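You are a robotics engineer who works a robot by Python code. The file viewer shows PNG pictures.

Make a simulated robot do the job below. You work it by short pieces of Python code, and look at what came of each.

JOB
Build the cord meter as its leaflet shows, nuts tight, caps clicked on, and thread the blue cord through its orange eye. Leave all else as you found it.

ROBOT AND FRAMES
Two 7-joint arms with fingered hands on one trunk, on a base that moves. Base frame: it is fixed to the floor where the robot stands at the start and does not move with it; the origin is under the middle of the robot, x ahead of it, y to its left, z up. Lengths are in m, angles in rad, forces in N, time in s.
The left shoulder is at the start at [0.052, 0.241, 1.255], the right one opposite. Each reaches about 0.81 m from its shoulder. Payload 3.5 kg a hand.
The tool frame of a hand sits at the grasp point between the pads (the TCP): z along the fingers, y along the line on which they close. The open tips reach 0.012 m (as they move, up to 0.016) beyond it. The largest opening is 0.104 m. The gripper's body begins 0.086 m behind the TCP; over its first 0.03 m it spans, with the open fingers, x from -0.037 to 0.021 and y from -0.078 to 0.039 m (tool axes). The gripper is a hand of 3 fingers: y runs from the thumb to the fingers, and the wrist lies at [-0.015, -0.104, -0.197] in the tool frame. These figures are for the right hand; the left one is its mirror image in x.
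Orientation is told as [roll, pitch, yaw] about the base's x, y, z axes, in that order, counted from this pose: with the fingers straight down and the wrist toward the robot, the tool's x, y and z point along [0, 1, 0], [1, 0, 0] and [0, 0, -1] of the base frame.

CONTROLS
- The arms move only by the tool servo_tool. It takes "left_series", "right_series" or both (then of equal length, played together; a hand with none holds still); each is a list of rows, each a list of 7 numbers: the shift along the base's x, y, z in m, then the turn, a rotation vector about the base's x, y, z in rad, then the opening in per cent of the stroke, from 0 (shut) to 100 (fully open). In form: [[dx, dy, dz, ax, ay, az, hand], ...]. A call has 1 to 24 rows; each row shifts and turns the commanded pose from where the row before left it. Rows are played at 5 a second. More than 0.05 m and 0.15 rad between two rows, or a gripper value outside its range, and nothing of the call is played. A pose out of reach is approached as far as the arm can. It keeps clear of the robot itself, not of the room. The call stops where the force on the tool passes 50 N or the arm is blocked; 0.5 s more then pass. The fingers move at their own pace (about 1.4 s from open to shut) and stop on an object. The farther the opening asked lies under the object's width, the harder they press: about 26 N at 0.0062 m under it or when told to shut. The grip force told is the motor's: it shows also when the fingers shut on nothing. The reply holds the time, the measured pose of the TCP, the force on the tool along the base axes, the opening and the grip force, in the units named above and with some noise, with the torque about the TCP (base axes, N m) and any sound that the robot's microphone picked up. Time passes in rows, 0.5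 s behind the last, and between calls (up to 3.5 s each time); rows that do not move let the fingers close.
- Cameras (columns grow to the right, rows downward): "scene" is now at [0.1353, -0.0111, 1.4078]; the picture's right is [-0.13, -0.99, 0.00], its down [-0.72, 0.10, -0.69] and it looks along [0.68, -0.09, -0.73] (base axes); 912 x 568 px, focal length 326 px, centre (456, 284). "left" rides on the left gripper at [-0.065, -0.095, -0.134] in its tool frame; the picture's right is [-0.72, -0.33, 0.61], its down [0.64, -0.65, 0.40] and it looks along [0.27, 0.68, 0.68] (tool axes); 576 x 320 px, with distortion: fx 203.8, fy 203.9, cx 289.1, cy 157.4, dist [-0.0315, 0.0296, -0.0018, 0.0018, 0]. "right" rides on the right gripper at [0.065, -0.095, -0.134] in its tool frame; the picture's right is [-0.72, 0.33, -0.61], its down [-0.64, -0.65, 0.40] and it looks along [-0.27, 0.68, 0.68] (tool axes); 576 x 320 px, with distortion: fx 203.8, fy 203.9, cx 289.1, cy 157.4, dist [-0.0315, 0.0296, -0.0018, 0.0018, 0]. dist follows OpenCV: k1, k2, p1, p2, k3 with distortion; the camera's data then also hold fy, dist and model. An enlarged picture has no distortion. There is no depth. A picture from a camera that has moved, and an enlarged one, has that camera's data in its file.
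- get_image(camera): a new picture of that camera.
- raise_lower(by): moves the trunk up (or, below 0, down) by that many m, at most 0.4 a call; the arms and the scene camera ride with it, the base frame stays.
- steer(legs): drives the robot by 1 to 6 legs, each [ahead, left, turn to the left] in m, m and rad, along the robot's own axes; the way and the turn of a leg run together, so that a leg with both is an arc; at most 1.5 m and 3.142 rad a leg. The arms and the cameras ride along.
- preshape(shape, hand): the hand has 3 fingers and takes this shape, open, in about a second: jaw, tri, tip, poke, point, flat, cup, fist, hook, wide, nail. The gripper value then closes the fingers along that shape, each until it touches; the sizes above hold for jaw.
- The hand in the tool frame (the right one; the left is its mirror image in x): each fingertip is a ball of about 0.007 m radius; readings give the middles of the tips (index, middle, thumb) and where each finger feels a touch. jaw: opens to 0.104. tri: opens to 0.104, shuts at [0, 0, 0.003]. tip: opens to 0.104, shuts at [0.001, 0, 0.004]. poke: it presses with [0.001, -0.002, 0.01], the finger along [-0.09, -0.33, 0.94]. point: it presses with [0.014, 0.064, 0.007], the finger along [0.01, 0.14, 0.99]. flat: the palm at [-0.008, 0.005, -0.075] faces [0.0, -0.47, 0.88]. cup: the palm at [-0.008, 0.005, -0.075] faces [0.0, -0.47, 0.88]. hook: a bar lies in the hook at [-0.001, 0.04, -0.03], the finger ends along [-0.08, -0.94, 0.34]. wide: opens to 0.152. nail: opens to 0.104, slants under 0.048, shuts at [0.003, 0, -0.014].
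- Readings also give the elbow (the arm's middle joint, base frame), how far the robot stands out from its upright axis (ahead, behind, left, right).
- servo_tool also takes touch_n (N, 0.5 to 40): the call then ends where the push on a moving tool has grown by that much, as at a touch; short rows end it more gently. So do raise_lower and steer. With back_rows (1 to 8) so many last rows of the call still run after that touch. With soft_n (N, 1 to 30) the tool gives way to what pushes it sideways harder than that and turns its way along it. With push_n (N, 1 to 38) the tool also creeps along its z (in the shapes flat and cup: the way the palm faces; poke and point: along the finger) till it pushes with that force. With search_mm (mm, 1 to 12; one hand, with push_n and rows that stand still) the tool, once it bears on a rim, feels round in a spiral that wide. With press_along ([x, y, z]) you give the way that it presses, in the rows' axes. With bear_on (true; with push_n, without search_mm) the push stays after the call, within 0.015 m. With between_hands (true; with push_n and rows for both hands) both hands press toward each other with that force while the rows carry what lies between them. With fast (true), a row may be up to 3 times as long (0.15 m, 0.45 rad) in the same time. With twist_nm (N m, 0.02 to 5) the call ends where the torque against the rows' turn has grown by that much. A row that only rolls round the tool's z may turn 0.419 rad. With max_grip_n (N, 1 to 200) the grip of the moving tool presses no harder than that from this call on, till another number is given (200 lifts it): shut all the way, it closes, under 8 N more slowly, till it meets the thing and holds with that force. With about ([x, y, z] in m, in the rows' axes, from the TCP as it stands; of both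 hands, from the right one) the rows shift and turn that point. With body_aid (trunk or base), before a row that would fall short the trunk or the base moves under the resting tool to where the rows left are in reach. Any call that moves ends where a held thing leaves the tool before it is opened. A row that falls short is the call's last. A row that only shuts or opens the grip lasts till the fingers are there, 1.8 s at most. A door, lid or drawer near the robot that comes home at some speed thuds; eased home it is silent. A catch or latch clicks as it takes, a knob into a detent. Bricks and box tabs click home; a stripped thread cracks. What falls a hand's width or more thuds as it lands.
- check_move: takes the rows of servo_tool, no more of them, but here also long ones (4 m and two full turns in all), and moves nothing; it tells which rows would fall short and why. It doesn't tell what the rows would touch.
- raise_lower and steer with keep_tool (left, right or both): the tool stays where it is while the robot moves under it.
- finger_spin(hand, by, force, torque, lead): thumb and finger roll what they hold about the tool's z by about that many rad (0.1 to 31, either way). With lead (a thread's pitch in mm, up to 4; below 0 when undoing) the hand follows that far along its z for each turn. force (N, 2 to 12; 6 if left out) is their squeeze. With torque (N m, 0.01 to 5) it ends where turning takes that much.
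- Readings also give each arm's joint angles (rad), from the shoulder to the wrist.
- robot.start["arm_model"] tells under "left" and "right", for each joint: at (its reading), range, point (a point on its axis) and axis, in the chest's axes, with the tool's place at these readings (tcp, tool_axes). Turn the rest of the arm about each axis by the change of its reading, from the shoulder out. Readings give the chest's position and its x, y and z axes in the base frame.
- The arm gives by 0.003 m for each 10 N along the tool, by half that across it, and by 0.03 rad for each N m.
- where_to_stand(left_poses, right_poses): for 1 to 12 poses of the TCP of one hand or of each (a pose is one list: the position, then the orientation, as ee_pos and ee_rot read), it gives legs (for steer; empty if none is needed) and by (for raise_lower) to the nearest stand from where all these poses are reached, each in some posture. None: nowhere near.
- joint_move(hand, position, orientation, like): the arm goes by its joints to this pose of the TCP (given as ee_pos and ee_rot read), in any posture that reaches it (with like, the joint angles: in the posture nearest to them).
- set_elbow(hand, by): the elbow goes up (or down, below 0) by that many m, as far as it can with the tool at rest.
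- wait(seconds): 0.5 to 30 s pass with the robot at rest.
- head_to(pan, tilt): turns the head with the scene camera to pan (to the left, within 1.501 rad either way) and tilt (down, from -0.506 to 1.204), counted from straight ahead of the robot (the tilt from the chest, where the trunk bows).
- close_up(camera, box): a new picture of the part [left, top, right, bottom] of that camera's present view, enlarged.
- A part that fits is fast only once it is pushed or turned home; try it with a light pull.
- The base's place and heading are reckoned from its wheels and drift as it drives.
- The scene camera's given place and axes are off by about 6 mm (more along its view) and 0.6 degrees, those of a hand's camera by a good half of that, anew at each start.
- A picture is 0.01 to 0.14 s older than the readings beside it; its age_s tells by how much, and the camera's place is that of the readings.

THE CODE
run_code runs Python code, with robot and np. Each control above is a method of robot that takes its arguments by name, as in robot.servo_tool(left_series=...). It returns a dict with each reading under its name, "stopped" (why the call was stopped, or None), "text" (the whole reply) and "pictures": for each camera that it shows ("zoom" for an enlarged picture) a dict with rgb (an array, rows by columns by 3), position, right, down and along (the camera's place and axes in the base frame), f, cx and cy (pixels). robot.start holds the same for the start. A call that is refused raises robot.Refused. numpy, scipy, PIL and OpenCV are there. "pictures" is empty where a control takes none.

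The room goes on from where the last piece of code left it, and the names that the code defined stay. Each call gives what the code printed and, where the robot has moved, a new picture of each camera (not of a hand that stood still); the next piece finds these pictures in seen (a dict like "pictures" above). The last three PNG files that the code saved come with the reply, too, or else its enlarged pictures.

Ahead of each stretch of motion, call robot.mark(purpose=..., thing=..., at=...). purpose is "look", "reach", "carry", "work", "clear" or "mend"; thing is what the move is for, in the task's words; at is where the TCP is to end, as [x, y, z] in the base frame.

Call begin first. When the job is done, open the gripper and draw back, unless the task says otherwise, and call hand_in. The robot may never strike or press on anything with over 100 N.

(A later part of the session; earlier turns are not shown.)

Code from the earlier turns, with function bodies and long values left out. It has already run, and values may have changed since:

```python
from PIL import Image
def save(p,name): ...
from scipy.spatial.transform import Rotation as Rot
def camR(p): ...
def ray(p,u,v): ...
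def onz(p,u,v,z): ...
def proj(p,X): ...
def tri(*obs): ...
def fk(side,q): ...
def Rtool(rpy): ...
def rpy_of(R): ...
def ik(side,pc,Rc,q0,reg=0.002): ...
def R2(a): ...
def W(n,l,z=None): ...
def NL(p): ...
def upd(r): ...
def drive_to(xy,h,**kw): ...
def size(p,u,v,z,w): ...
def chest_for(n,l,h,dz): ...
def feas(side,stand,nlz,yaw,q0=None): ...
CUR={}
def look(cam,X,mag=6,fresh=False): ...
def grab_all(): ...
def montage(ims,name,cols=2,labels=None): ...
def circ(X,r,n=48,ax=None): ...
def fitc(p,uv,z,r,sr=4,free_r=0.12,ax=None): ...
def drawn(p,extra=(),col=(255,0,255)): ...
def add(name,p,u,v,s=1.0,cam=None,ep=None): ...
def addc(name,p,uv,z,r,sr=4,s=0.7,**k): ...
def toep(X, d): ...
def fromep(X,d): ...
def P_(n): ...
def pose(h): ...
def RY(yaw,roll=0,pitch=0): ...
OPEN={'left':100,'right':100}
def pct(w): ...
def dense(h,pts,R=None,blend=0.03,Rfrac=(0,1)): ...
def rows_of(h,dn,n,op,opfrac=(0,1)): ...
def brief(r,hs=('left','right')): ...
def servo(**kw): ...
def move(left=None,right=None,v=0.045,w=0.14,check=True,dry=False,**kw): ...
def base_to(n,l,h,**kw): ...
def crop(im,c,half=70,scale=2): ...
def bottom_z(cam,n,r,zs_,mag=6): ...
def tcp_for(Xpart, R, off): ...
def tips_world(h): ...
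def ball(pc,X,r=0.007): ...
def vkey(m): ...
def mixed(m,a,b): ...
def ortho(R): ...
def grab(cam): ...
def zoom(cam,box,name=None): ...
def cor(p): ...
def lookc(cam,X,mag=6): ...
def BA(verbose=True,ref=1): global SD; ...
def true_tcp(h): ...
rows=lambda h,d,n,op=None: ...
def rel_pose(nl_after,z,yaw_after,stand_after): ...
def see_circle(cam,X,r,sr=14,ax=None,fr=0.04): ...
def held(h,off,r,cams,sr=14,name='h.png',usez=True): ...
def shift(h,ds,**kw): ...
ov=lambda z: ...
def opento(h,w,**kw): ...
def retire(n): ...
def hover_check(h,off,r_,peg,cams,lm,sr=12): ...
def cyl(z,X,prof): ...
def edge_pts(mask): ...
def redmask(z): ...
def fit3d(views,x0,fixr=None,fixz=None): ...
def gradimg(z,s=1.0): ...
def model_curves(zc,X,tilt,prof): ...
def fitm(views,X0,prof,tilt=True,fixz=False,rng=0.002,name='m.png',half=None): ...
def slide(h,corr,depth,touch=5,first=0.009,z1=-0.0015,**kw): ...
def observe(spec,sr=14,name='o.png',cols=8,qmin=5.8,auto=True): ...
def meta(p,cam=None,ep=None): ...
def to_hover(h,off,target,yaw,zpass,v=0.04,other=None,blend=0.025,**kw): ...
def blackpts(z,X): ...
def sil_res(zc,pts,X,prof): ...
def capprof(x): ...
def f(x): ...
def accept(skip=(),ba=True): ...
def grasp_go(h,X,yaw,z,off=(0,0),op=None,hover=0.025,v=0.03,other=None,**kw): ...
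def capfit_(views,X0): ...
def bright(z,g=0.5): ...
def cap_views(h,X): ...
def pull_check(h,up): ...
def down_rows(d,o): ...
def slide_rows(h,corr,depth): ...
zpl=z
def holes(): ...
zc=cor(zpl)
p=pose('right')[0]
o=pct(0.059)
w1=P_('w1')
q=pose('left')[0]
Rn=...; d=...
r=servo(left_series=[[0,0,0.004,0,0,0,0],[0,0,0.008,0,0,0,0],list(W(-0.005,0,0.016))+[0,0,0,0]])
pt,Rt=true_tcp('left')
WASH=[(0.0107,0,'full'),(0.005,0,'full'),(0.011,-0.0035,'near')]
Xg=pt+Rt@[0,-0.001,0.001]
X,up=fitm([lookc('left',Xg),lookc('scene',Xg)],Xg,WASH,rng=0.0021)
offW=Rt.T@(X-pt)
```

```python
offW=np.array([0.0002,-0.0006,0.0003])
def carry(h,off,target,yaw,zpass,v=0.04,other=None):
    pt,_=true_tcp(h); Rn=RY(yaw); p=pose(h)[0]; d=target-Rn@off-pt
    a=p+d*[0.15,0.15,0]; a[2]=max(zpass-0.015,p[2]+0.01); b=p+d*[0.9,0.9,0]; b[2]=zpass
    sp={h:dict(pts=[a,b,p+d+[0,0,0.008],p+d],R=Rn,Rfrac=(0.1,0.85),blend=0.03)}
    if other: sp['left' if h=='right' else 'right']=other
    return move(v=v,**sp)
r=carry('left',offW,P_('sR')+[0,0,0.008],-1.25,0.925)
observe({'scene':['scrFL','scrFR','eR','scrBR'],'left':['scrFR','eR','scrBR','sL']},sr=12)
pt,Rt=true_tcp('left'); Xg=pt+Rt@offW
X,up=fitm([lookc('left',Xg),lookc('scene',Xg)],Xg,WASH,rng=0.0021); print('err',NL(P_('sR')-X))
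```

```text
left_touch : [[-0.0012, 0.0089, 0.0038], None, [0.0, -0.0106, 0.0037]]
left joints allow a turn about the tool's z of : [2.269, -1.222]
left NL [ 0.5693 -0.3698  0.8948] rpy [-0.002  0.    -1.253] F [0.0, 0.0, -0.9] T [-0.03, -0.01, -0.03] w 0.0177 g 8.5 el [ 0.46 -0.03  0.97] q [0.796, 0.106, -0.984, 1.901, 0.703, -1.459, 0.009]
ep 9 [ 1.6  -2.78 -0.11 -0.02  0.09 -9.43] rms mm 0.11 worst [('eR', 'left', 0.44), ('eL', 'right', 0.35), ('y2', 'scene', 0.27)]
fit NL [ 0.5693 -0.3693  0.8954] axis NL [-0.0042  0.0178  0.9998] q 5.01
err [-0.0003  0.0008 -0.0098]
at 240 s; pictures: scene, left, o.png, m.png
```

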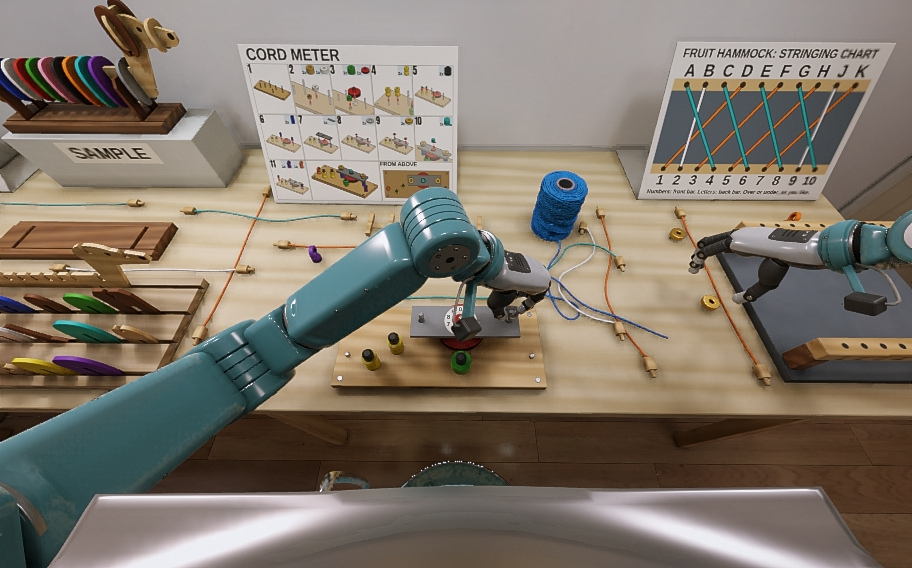

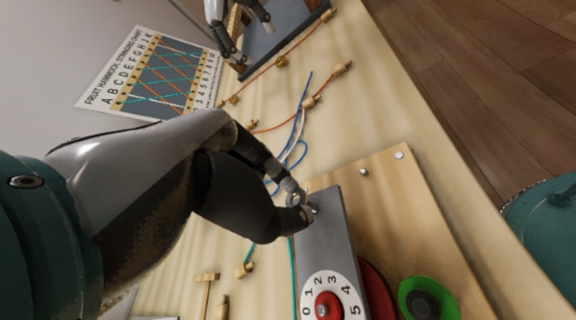

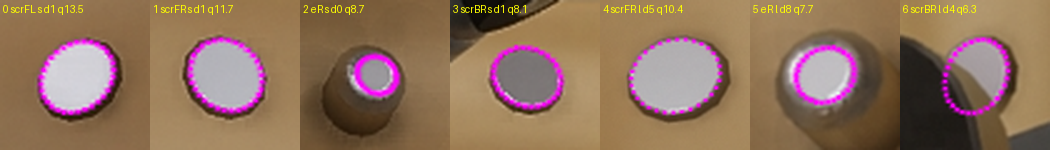

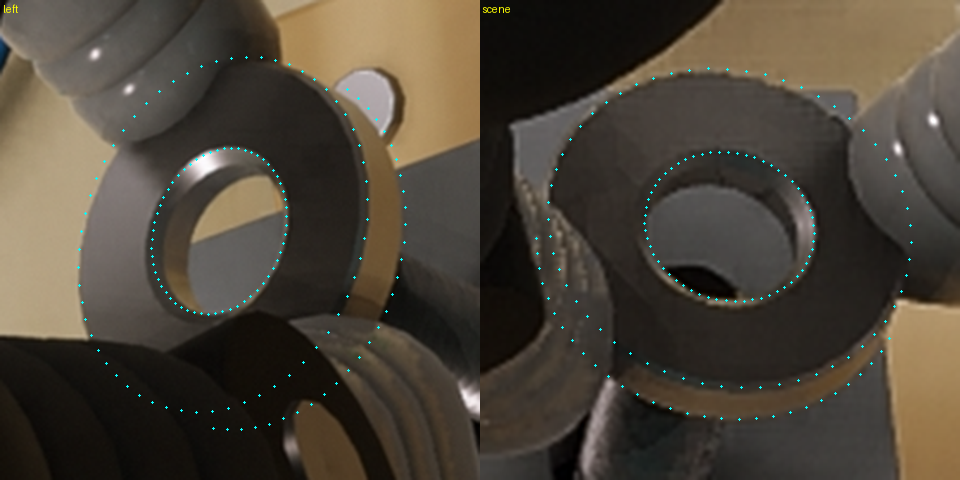

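```python
import inspect
print(OPEN)
print(NL(pose('left')[0]), NL(pose('right')[0]))
```

```text
{'left': 0.0, 'right': 56.730769230769226}
[ 0.5693 -0.3698  0.8948] [ 0.6263 -0.7188  0.8844]
at 240 s; pictures: none, as the robot has not moved
```

```python
a=grab('scene'); b=grab('left'); c=grab('right')
save(CUR['scene'],'s.png'); montage([CUR['left'],CUR['right']],'lr.png',2)
```

```text
at 240 s; pictures: s.png, lr.png
```

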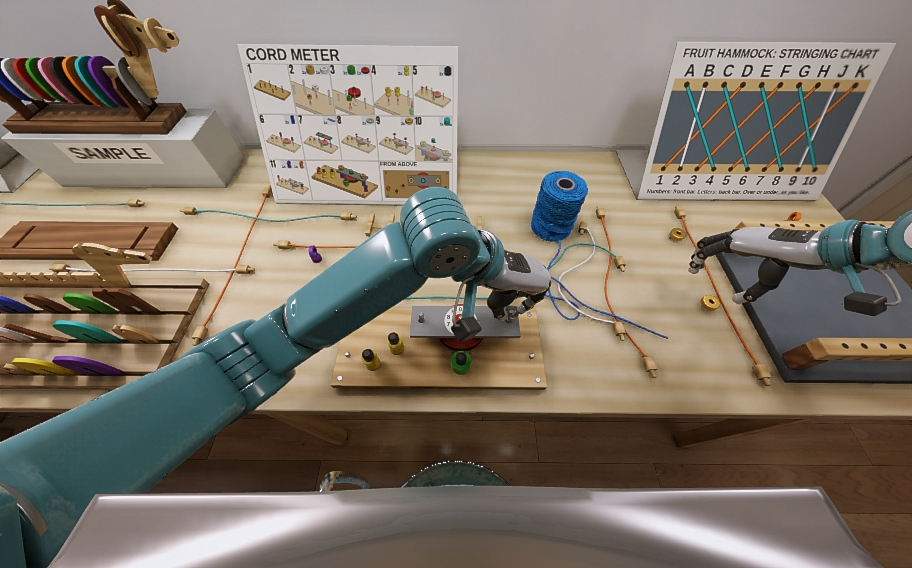

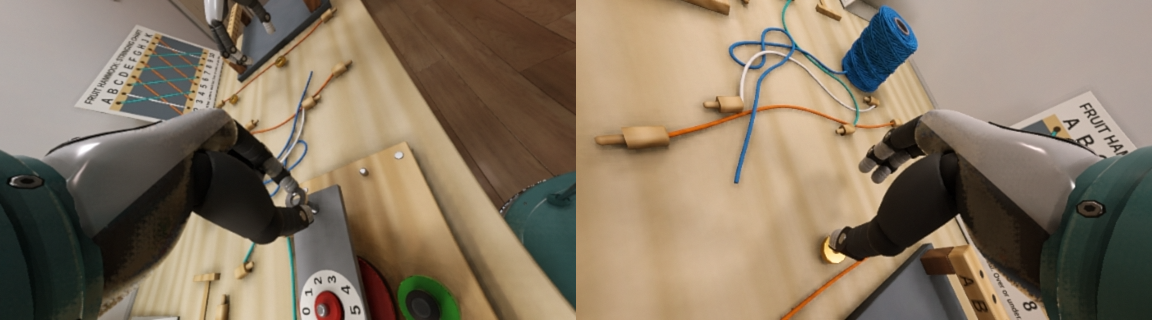

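```python
z1=lookc('left',P_('sR')+[0,0,0.004],6); z2=lookc('scene',P_('sR')+[0,0,0.004],6)
montage([z1,z2],'a.png',2)
zoom('scene',[305,110,460,207],'b.png')
zoom('scene',[255,135,385,210],'c.png')
```

```text
at 240 s; pictures: a.png, b.png, c.png
```

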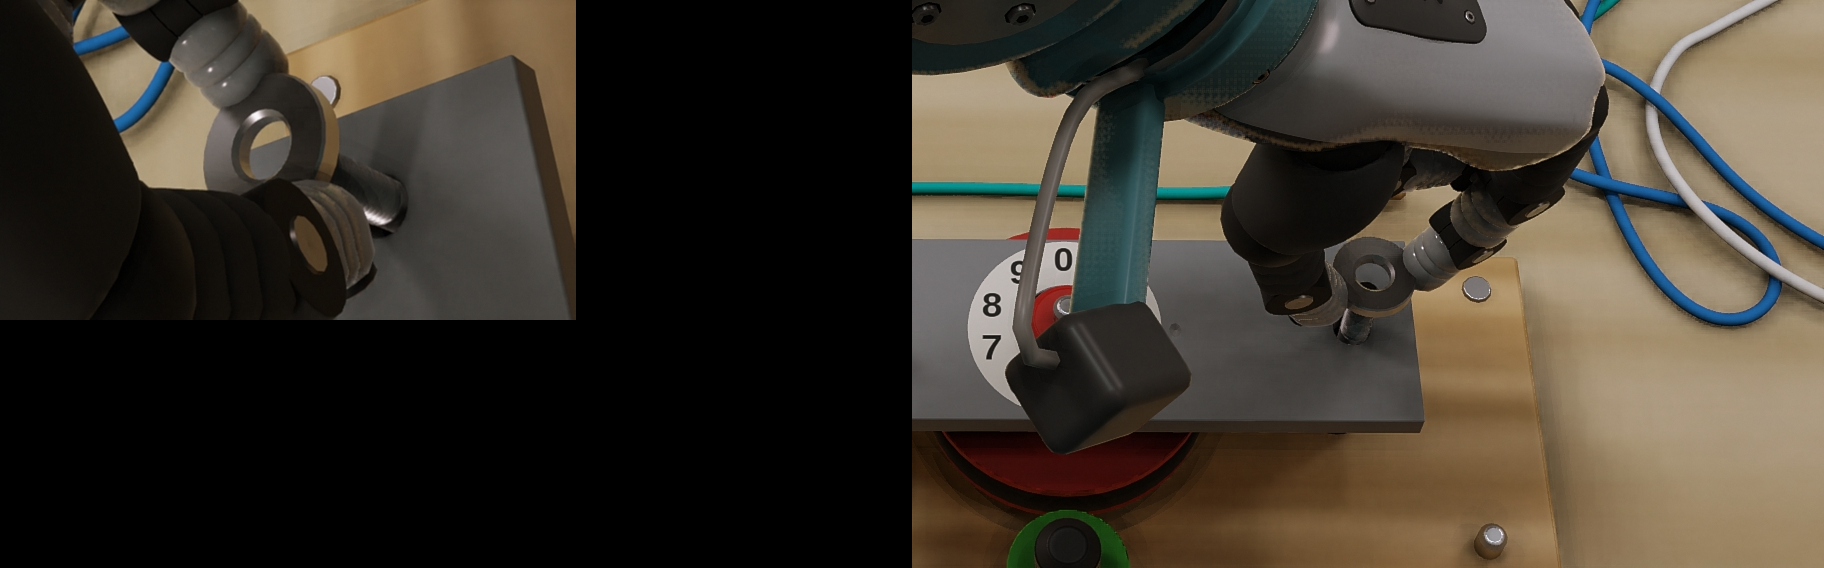

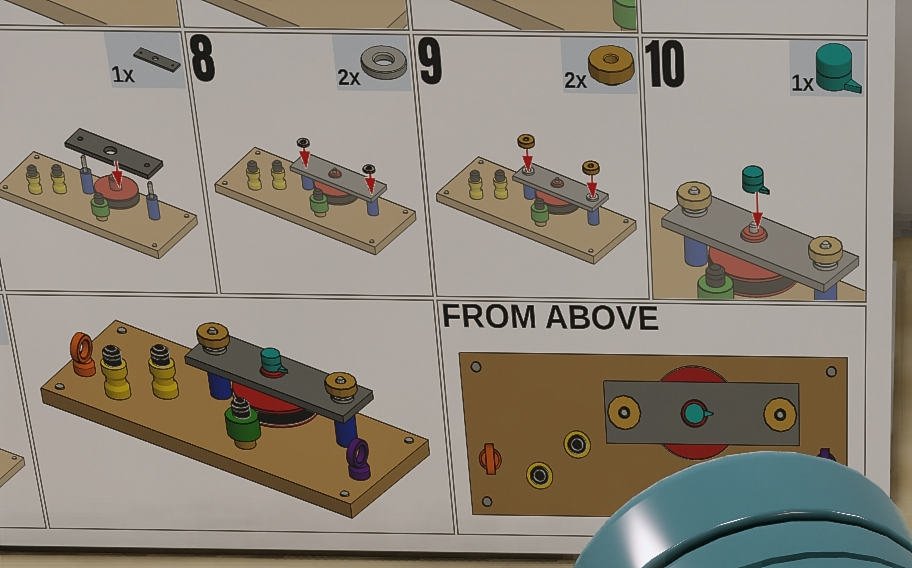

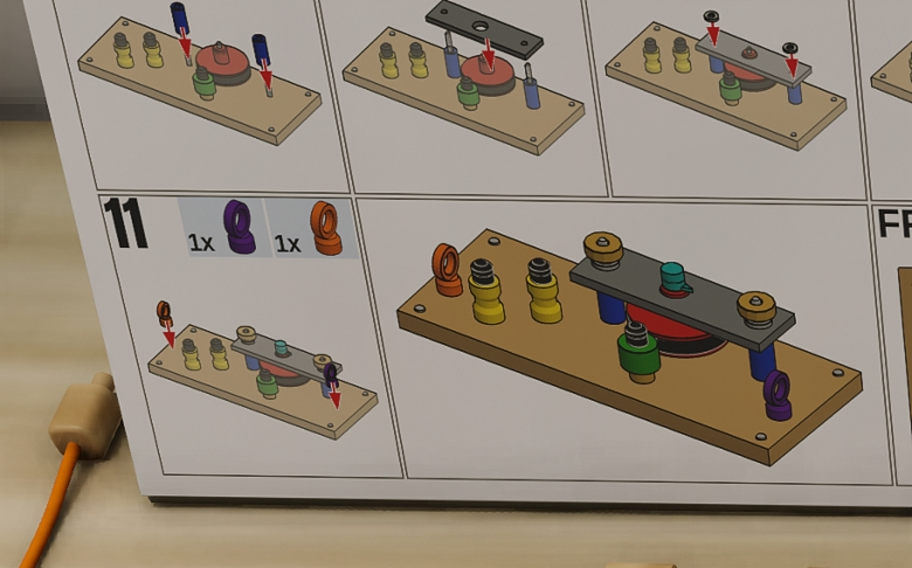

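```python
robot.mark(purpose='carry',thing='washer onto the right stud',at=list(map(float,W(0.569,-0.369,0.8785))))
r=slide('left',W(-0.0003,0.0008),0.0163,touch=5)
grab('left');grab('scene')
montage([lookc('left',P_('sR')+[0,0,-0.006],6),lookc('scene',P_('sR')+[0,0,-0.006],6).copy()],'a.png',2)
```

```text
left_touch : [[-0.0009, 0.009, 0.0043], None, [0.0003, -0.0112, 0.0028]]
left joints allow a turn about the tool's z of : [2.269, -1.222]
left NL [ 0.5693 -0.3688  0.8792] rpy [-0.003 -0.001 -1.244] F [0.0, -0.5, 0.2] T [-0.01, -0.02, -0.01] w 0.0177 g 8.4 el [ 0.45 -0.03  0.96] q [0.766, 0.122, -0.998, 1.887, 0.679, -1.419, -0.002]
went down 0.0156 of 0.0163
at 241 s; pictures: scene, left, a.png
```

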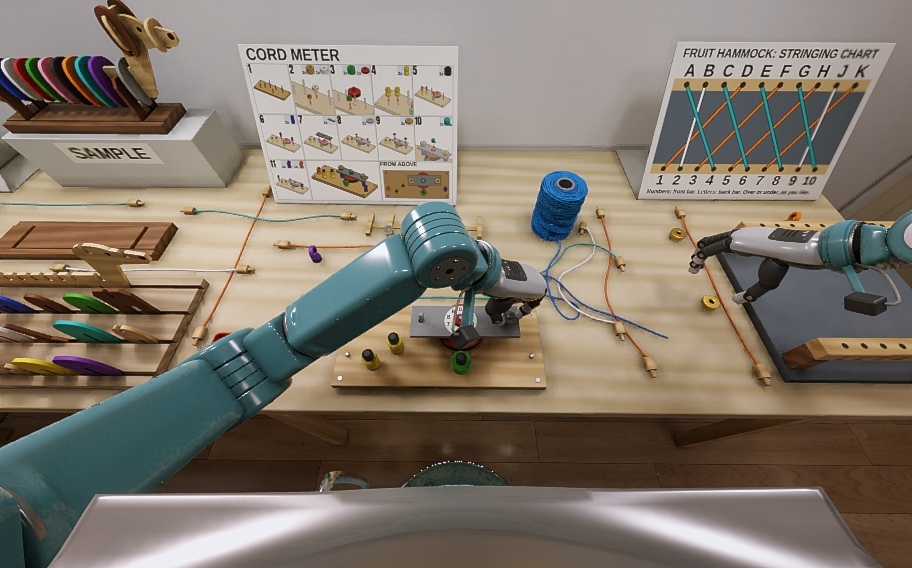

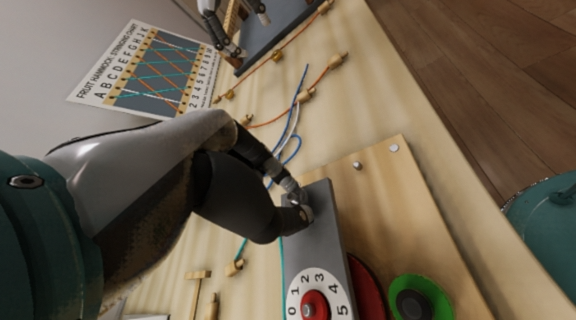

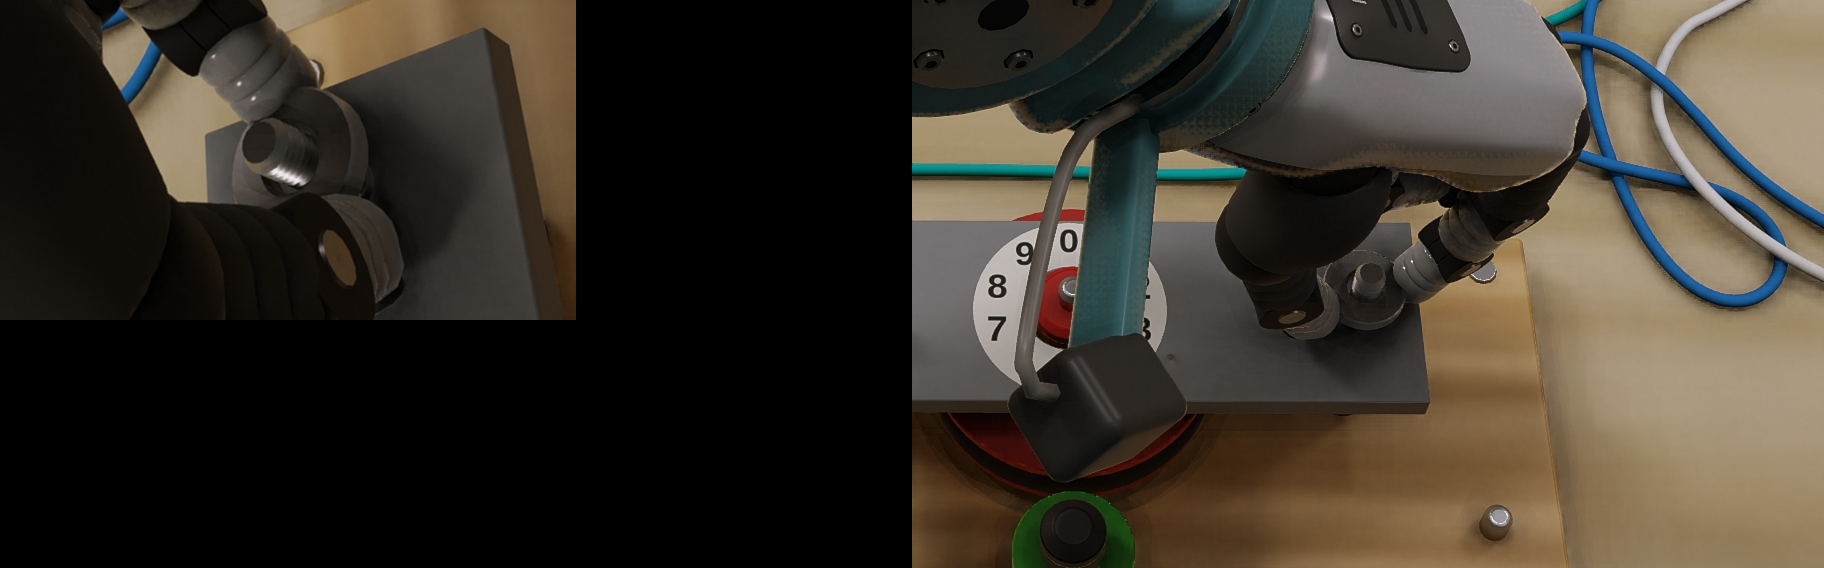

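```python
w2=P_('w2'); print(NL(w2))
p=pose('left')[0]
for yaw in(-1.3,-1.15,-1.0):
    tg=w2+[0,0,0.0013]
    move(left=dict(pts=[p+[0,0,0.035],tg+[0,0,0.07],tg+[0,0,0.02],tg],R=RY(yaw),op=pct(0.031)),dry=True)
z=lookc('scene',w2,6); save(z,'a.png')
```

```text
[ 0.8156 -0.1434  0.816 ]
12 rows every row is in reach
left fingertips at the last pose, as now bent (base frame): [[0.833, 0.013, 0.813], [0.833, 0.032, 0.876], [0.819, 0.041, 0.815]]
12 rows every row is in reach
left fingertips at the last pose, as now bent (base frame): [[0.835, 0.014, 0.813], [0.832, 0.033, 0.876], [0.817, 0.039, 0.815]]
12 rows every row is in reach
left fingertips at the last pose, as now bent (base frame): [[0.837, 0.015, 0.813], [0.831, 0.034, 0.876], [0.815, 0.038, 0.815]]
at 241 s; pictures: scene, a.png
```

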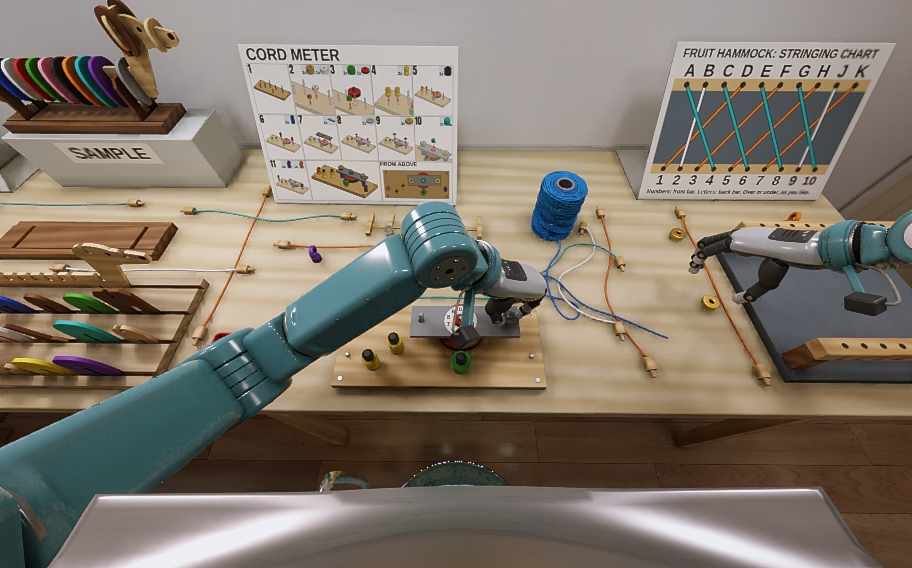

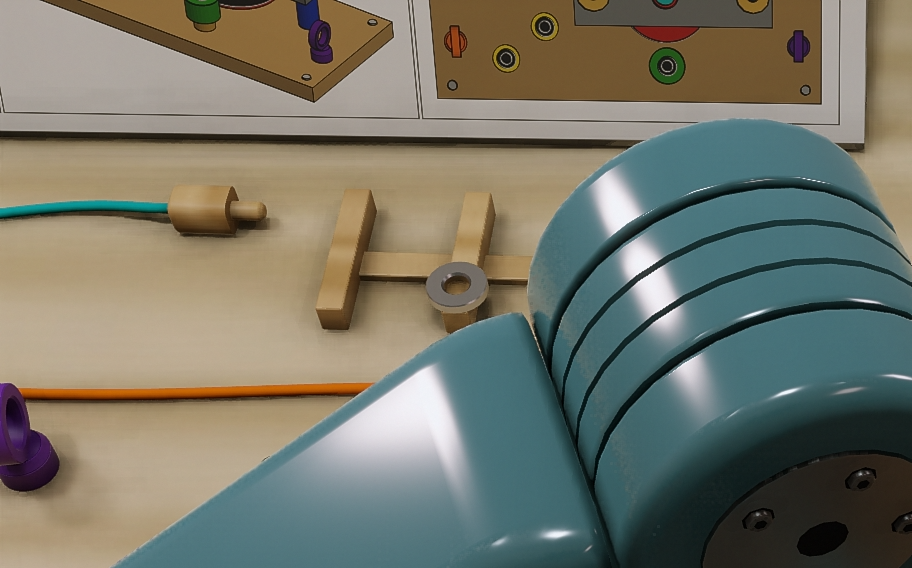

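```python
zc=cor(z)
for nm,u,v,zz in[('long front top',400,276,0.806),('long back top',400,253,0.806),('long front bottom',400,281,0.8002),('long front top R',510,279,0.806),('long back top R',510,256,0.806),('cross back L',465,193,0.8125),('cross back R',491,193,0.8125),('washer',457,285,0.816)]:
    print(nm,NL(onz(zc,u,v,zz)))
crop(Image.fromarray(z['rgb']),(450,270),100,4).save('a.png')
```

```text
long front top [ 0.8291 -0.12    0.806 ]
long back top [ 0.8405 -0.1187  0.806 ]
long front bottom [ 0.8321 -0.1185  0.8002]
long front top R [ 0.827  -0.1601  0.806 ]
long back top R [ 0.8384 -0.1592  0.806 ]
cross back L [ 0.8642 -0.1415  0.8125]
cross back R [ 0.8641 -0.1511  0.8125]
washer [ 0.8151 -0.1438  0.816 ]
at 241 s; pictures: a.png
```

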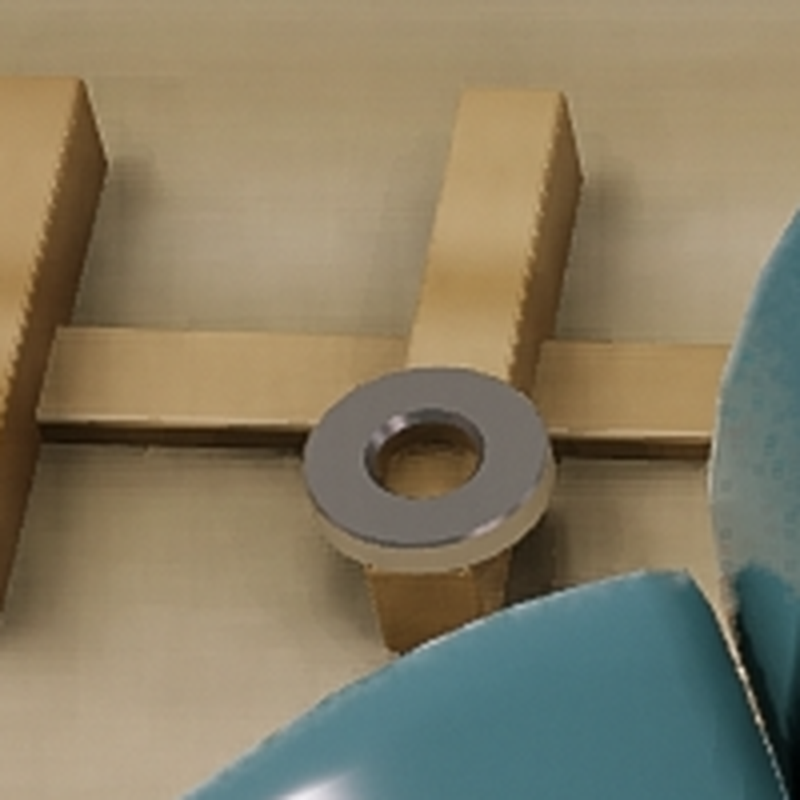

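```python
robot.mark(purpose='clear',thing='washer on the right stud',at=list(map(float,W(0.569,-0.369,0.91))))
r=servo(left_series=[[0,0,0,0,0,0,pct(0.031)]]); brief(r,['left'])
p=pose('left')[0]; tg=tcp_for(w2,RY(-1.3),offW); tg[2]=w2[2]+0.0013
robot.mark(purpose='reach',thing='second washer',at=list(map(float,tg)))
r=move(left=dict(pts=[p+[0,0,0.04],tg+W(-0.02,-0.02,0.075),tg+[0,0,0.025]],R=RY(-1.3),blend=0.03),v=0.045)
observe({'left':['w2','teal'],'scene':['w2','teal','sL','sR','scrFL','scrFR','eL','eR','scrBR']})
montage([lookc('scene',P_('sR')+[0,0,-0.016],6),lookc('left',w2,4)],'a.png',2)
print(NL(P_('w2')),NL(true_tcp('left')[0]))
```

```text
left_mean force : [0.08, -0.1, 0.15]
right_mean force : [0.02, -0.23, -0.01]
left joints allow a turn about the tool's z of : [2.269, -1.222]
left NL [ 0.5692 -0.369   0.8794] rpy [-0.003 -0.003 -1.244] F [-0.3, 0.0, 0.7] T [0.0, 0.01, -0.02] w 0.0305 g 0.1 el [ 0.45 -0.03  0.96] q [0.766, 0.12, -0.998, 1.887, 0.679, -1.419, -0.002]
left joints allow a turn about the tool's z of : [0.0, -2.618]
left NL [ 0.8151 -0.1432  0.8414] rpy [-0.003  0.004 -1.306] F [-0.2, 0.4, -0.5] T [0.02, -0.02, 0.02] w 0.0303 g 0.0 el [0.53 0.   1.06] q [1.168, 0.208, -0.663, 0.672, 1.243, -1.281, -1.173]
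ep 9 [ 1.6  -2.7  -0.12 -0.01  0.09 -9.41] rms mm 0.11 worst [('eR', 'left', 0.45), ('eL', 'right', 0.35), ('y2', 'scene', 0.27)]
[ 0.8156 -0.1433  0.816 ] [ 0.8151 -0.1445  0.8414]
at 246 s; pictures: scene, left, o.png, a.png
```

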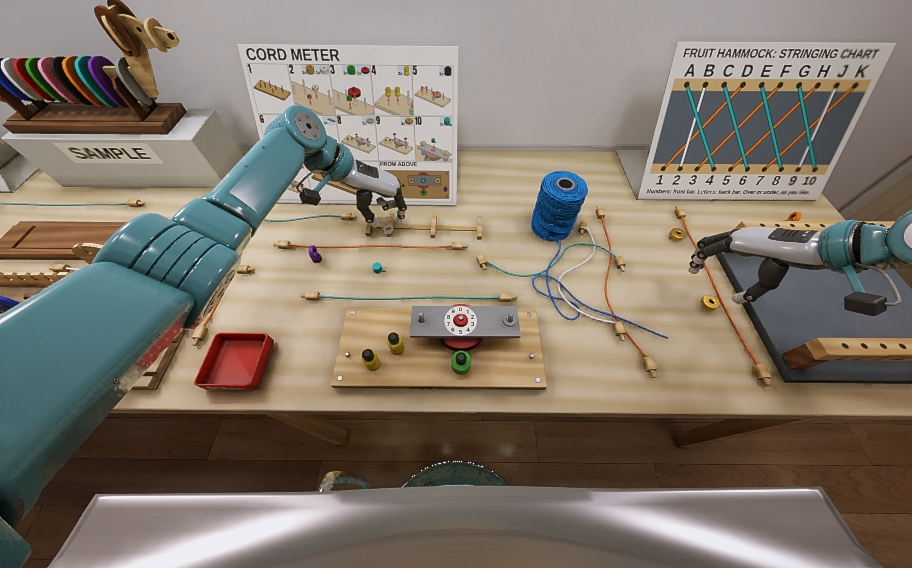

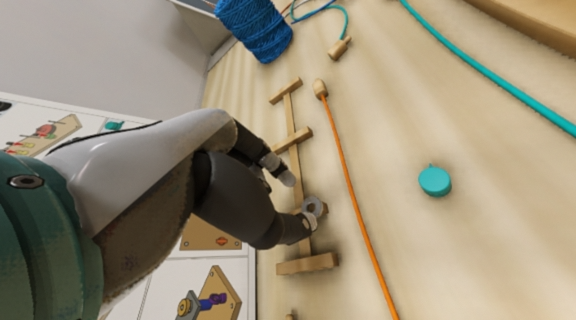

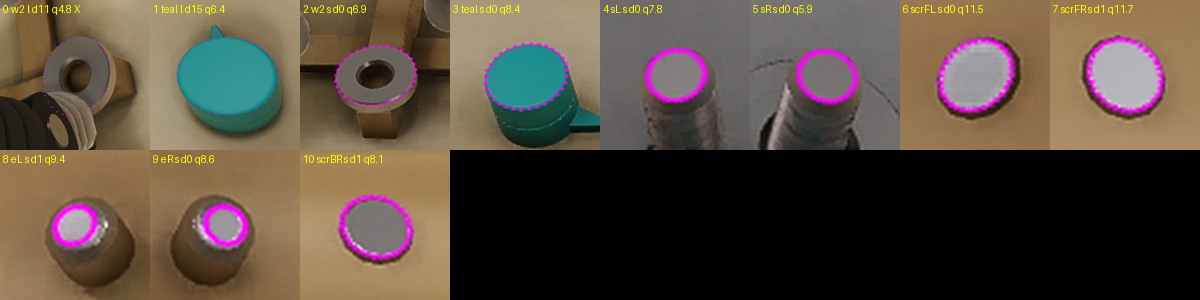

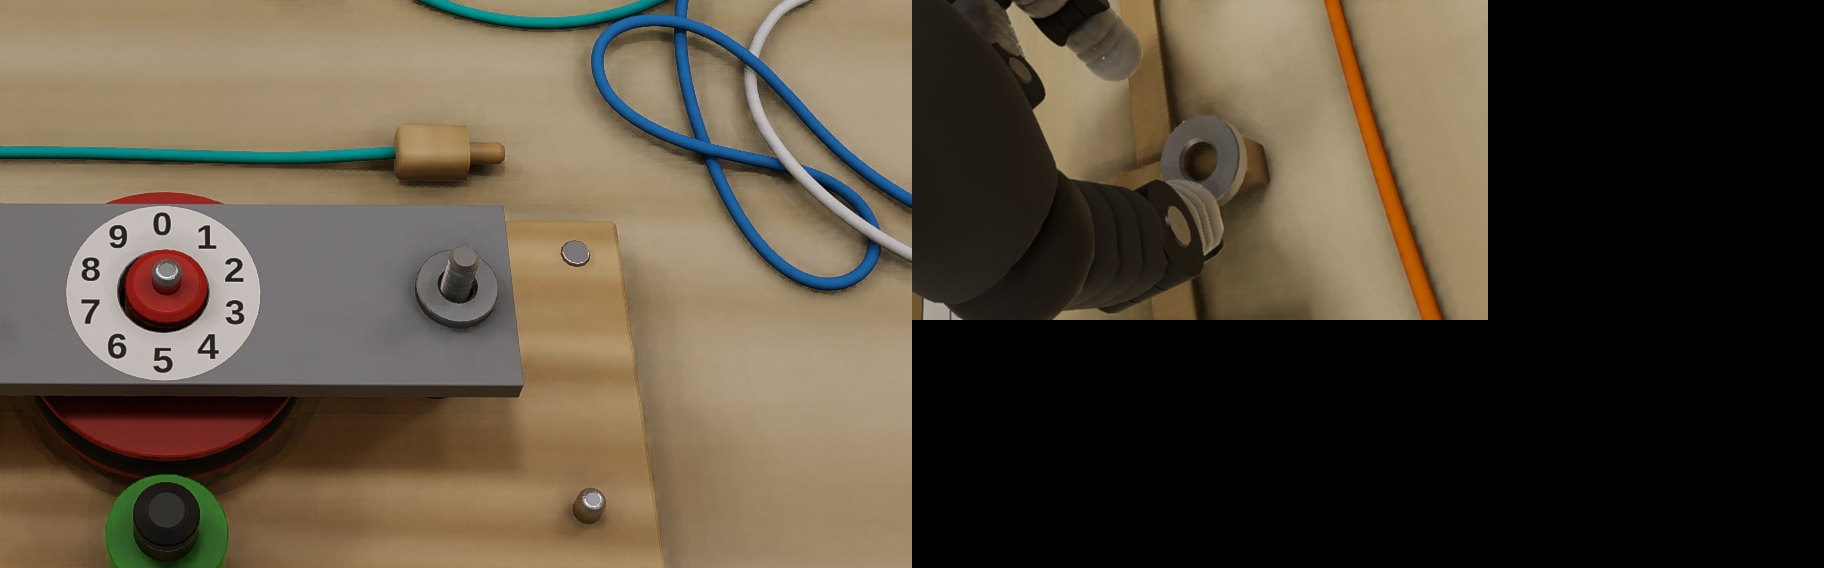

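```python
X,up=fitm([lookc('left',w2,5)],P_('w2'),WASH,tilt=False,fixz=True,rng=0.003)
pt,Rt=true_tcp('left'); print(NL(pt),NL(X),NL(X-pt))
Xs,up=fitm([lookc('scene',w2,6)],P_('w2'),WASH,tilt=False,fixz=True,rng=0.002,name='m2.png')
save(lookc('scene',w2+[0,0,0.01],6),'a.png')
```

```text
fit NL [ 0.8163 -0.1432  0.816 ] axis NL [0. 0. 1.] q 4.21
[ 0.8151 -0.1445  0.8414] [ 0.8163 -0.1432  0.816 ] [ 0.0013  0.0012 -0.0254]
fit NL [ 0.8157 -0.1432  0.816 ] axis NL [0. 0. 1.] q 6.73
at 246 s; pictures: m.png, m2.png, a.png
```

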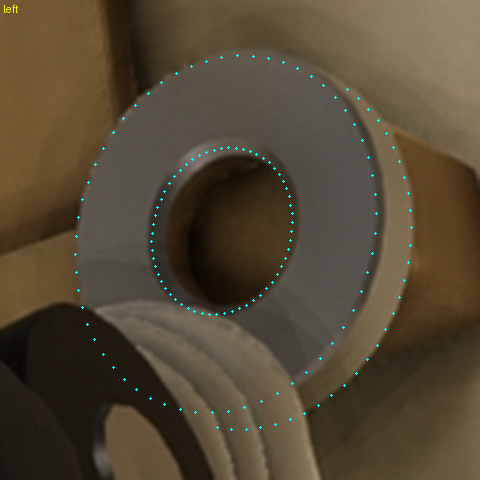

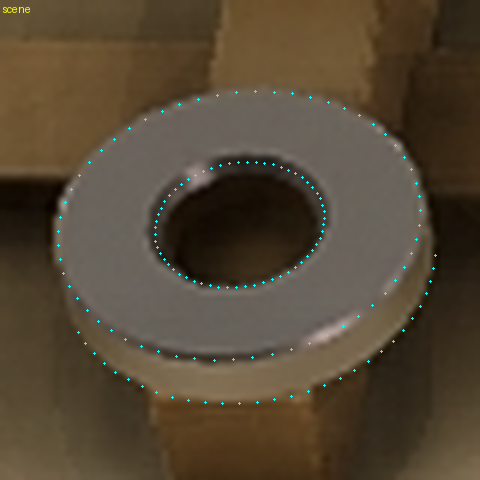

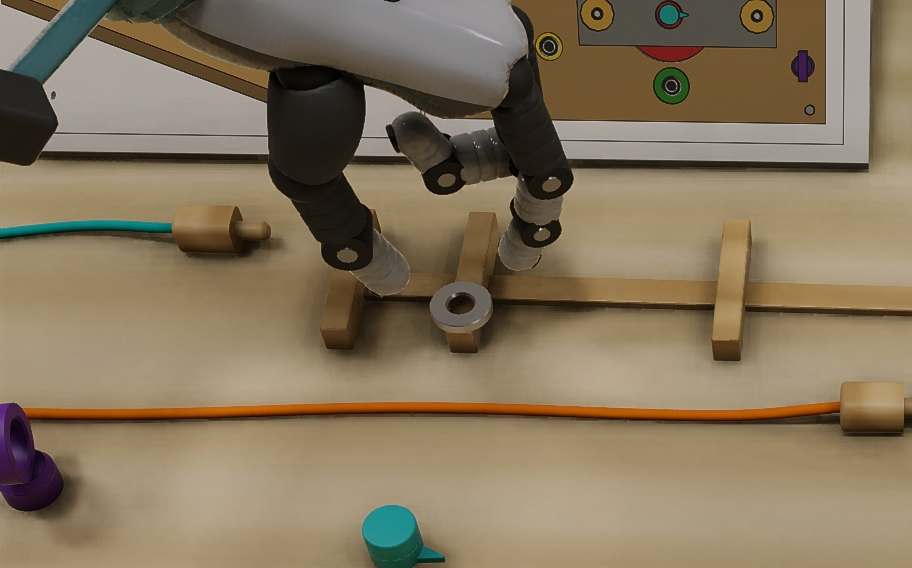

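```python
r=grasp_go('left',X,-1.3,X[2]+0.0013,off=offW[:2],touch_n=5)
r=servo(left_series=[[0,0,0,0,0,0,0]],max_grip_n=8); brief(r,['left'])
grab('left');grab('scene')
montage([lookc('left',X,5),lookc('scene',X,6)],'a.png',2)
```

```text
left joints allow a turn about the tool's z of : [0.0, -2.443]
left NL [ 0.8149 -0.144   0.8165] rpy [ 0.002  0.    -1.294] F [0.6, -0.9, 0.6] T [-0.03, -0.02, -0.01] w 0.0303 g 0.0 el [ 0.53 -0.01  1.07] q [1.161, 0.175, -0.653, 0.567, 1.246, -1.225, -1.251]
left_mean force : [0.06, 0.16, 0.12]
left_touch : [[-0.0009, 0.0091, 0.0034], None, [0.0, -0.0117, 0.0027]]
right_mean force : [-0.21, 0.14, 0.12]
left joints allow a turn about the tool's z of : [0.0, -2.443]
left NL [ 0.8152 -0.1437  0.8168] rpy [ 0.002  0.002 -1.294] F [-0.4, 0.4, -0.3] T [0.0, 0.01, 0.01] w 0.0165 g 7.7 el [ 0.53 -0.01  1.06] q [1.162, 0.175, -0.653, 0.567, 1.246, -1.225, -1.25]
at 248 s; pictures: scene, left, a.png
```

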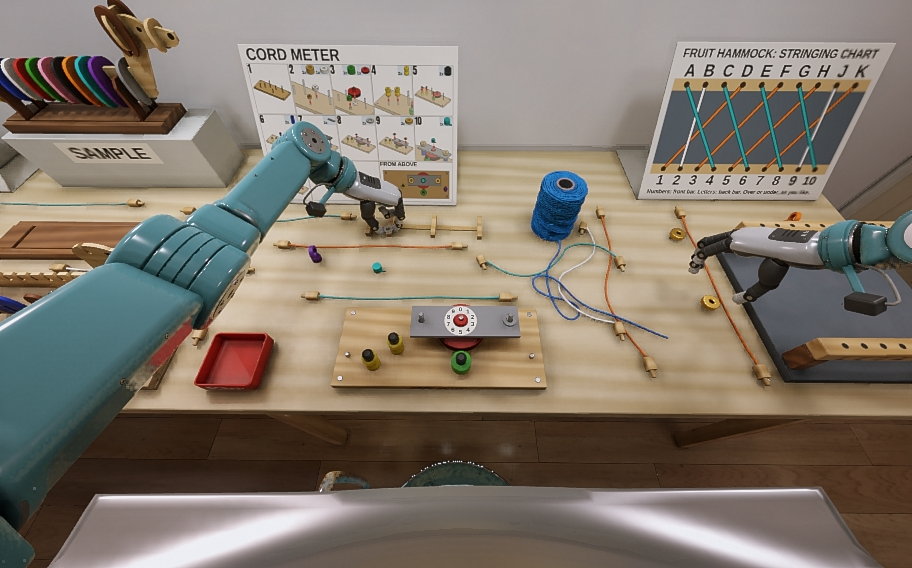

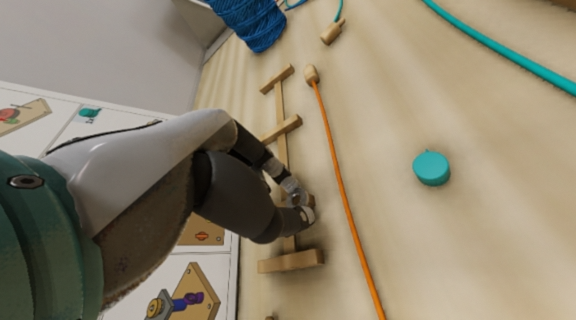

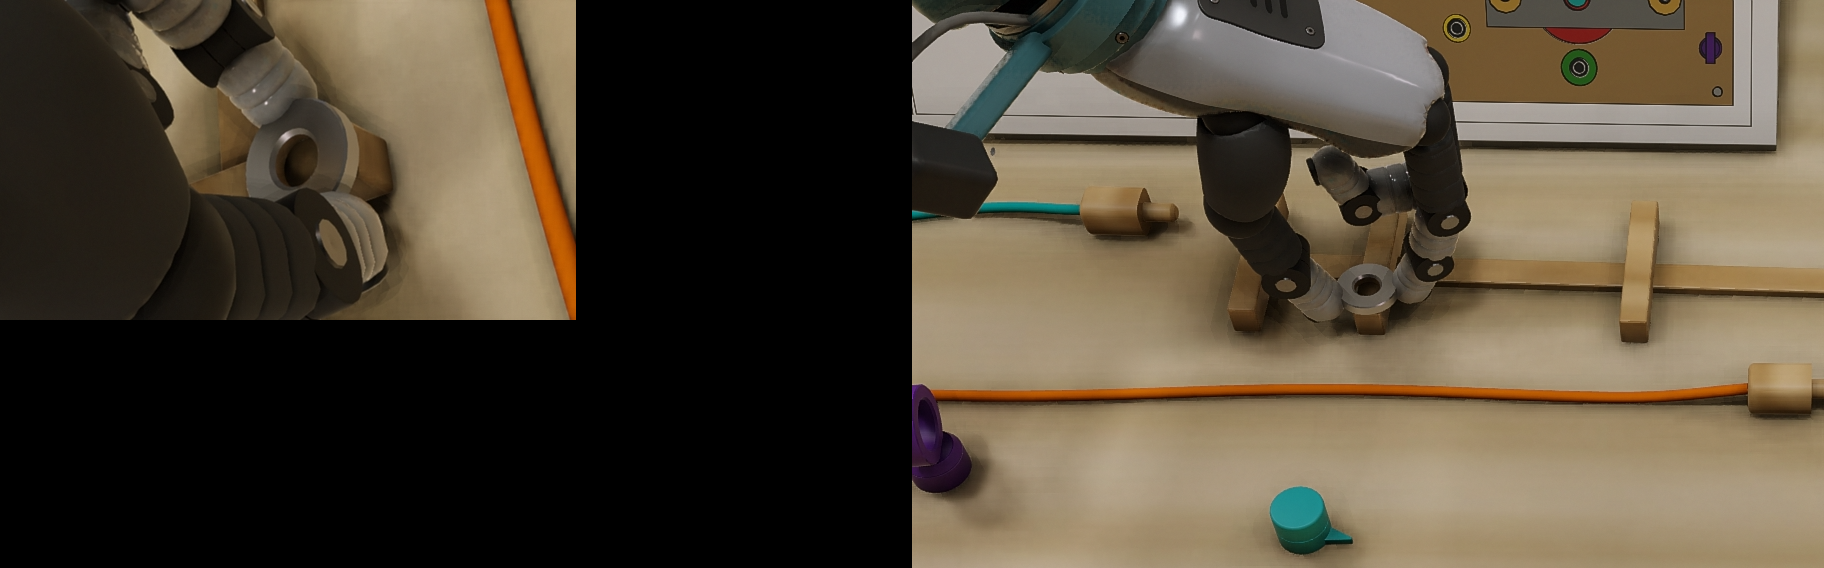

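```python
grab('right'); grab('scene')
n2=W(0.63,-0.757,0.81); n1=W(0.806,-0.765,0.81)
za=lookc('scene',n2,6); zb=lookc('scene',n1,6); zr=lookc('right',n2,6)
montage([za,zb],'a.png',2); save(zr,'b.png')
def cc(z,X,half=70,sc=5): return crop(Image.fromarray(np.asarray(z['rgb']).astype(np.uint8)),proj(cor(z),X),half,sc)
montage([cc(za,n2,80,4),cc(zb,n1,80,4)],'c.png',2)
print(proj(cor(za),n2),proj(cor(zb),n1))
```

```text
[456.2048 284.1315] [455.9302 283.9915]
at 248 s; pictures: a.png, b.png, c.png
```

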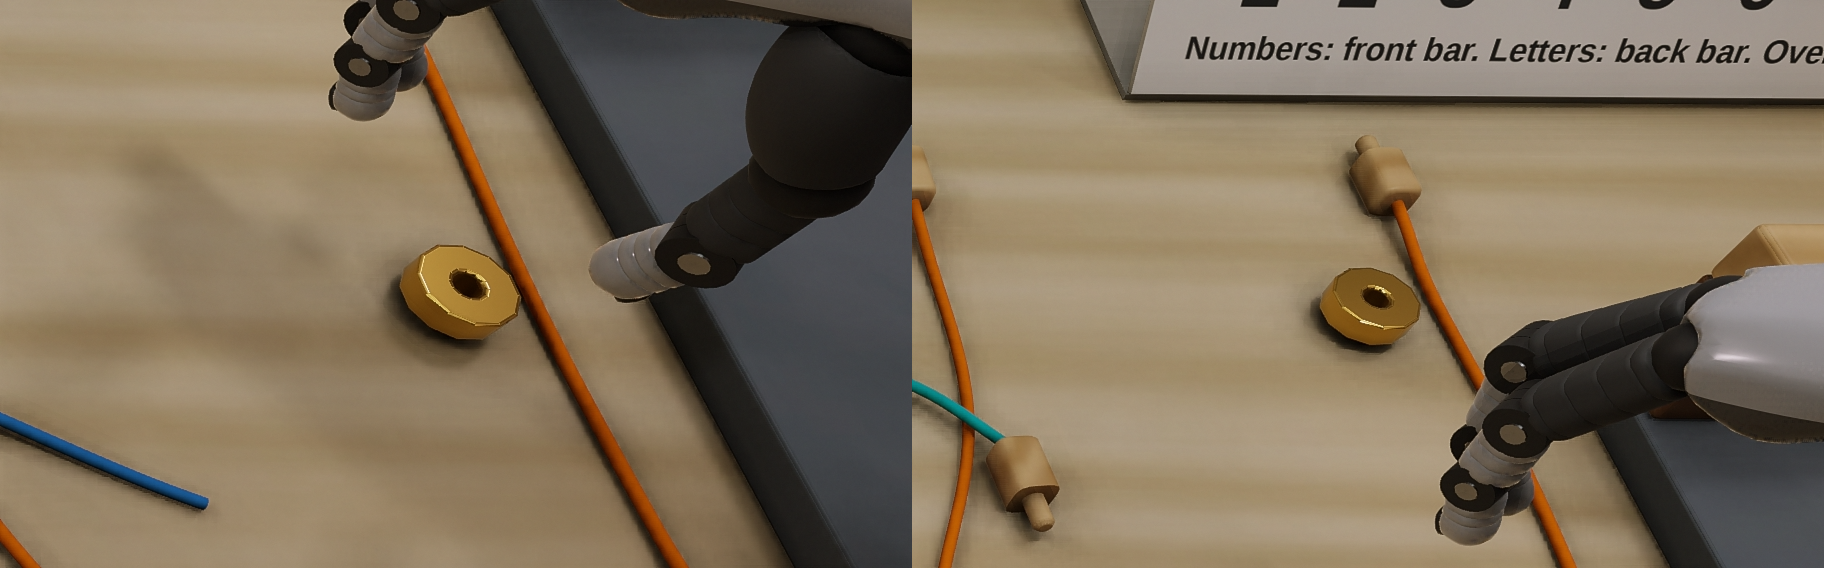

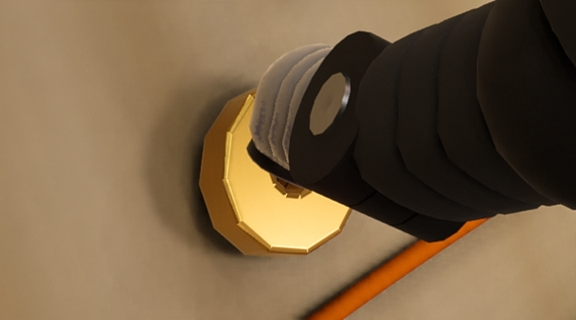

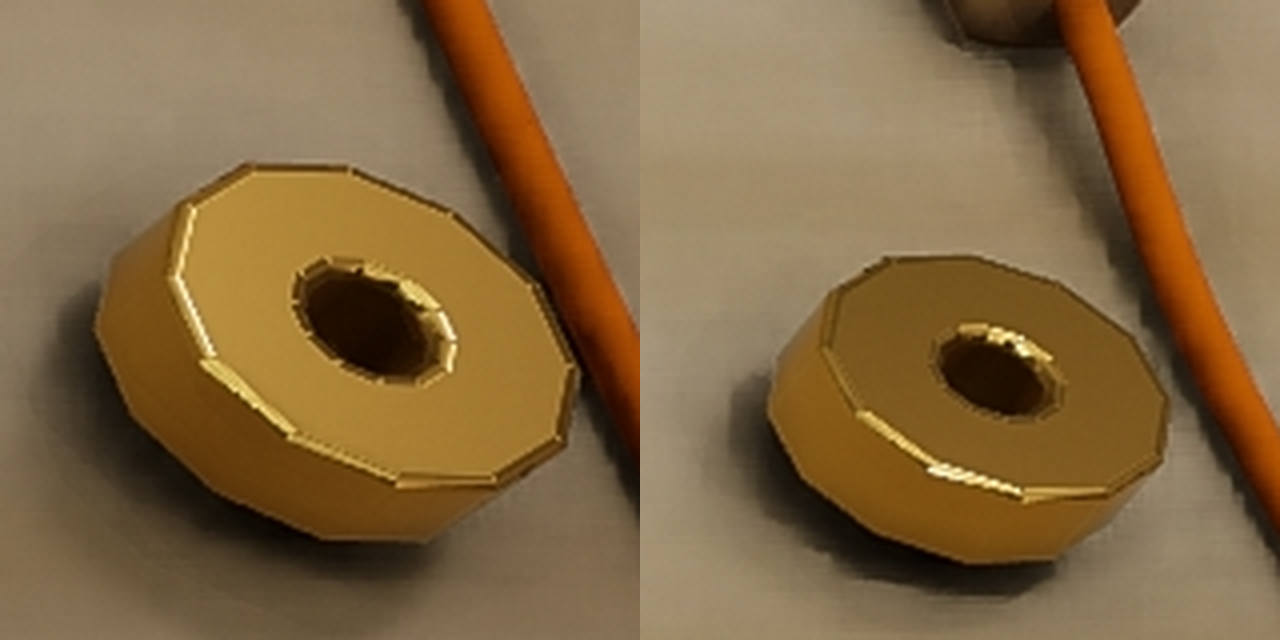

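```python
zac=cor(za); zrc=cor(zr)
V=np.array([(250,165),(350,168),(453,213),(540,288),(577,370),(562,440),(497,485),(398,487),(290,435),(205,362),(170,277),(183,205)])/4+[456-80,284-80]-0.375
for zz in(0.810,0.815):
    Pp=np.array([NL(onz(zac,u,v,zz)) for u,v in V]); c=Pp.mean(0); print(zz,c,np.round(np.linalg.norm(Pp-c,axis=1),4),np.round(np.degrees(np.arctan2(*(Pp-c)[:,[1,0]].T))))
VR=np.array([(308,253),(271,253),(239,223),(224,180),(228,131),(341,233)])
for zz in(0.810,0.815):
    Pp=np.array([NL(onz(zrc,u,v,zz)) for u,v in VR]); print(zz,Pp[:,:2].round(4).tolist())
    A=np.c_[2*Pp[:,:2],np.ones(len(Pp))]; s=np.linalg.lstsq(A,(Pp[:,:2]**2).sum(1),rcond=None)[0]; print(s[:2],np.sqrt(s[2]+s[0]**2+s[1]**2))
# side height from vertices
for a,b in[((205,362),(130,412)),((170,277),(95,330)),((290,435),(215,490)),((398,487),(322,541))]:
    a=np.array(a)/4+[376,204]-0.375;b=np.array(b)/4+[376,204]-0.375
    T=onz(zac,*a,0.815); o,d=ray(zac,*b); t=np.dot((T-o)[:2],d[:2])/np.dot(d[:2],d[:2]); print(T[2]-(o+d*t)[2])
```

```text
0.81 [ 0.6298 -0.7608  0.81  ] [0.0148 0.0147 0.0146 0.0148 0.0147 0.0145 0.0147 0.0151 0.0145 0.0148 0.0146 0.0148] [  13.  -18.  -48.  -79. -107. -136. -167.  163.  132.  102.   72.   43.]
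0.815 [ 0.627  -0.7562  0.815 ] [0.0146 0.0146 0.0144 0.0146 0.0145 0.0143 0.0145 0.0149 0.0144 0.0147 0.0145 0.0147] [  13.  -18.  -48.  -79. -107. -136. -167.  163.  132.  102.   72.   43.]
0.81 [[0.6264, -0.7727], [0.6197, -0.7689], [0.6162, -0.7615], [0.6166, -0.7539], [0.6207, -0.7469], [0.6341, -0.7733]]
[ 0.6311 -0.7583] 0.015291905211887112
0.815 [[0.6236, -0.7714], [0.6171, -0.7677], [0.6137, -0.7605], [0.614, -0.753], [0.6181, -0.7462], [0.6311, -0.772]]
[ 0.6282 -0.7574] 0.014927668485845548
0.008447934493015286
0.008680759337401533
0.00878314261823876
0.008700535898073514
at 248 s; pictures: none, as the robot has not moved
```

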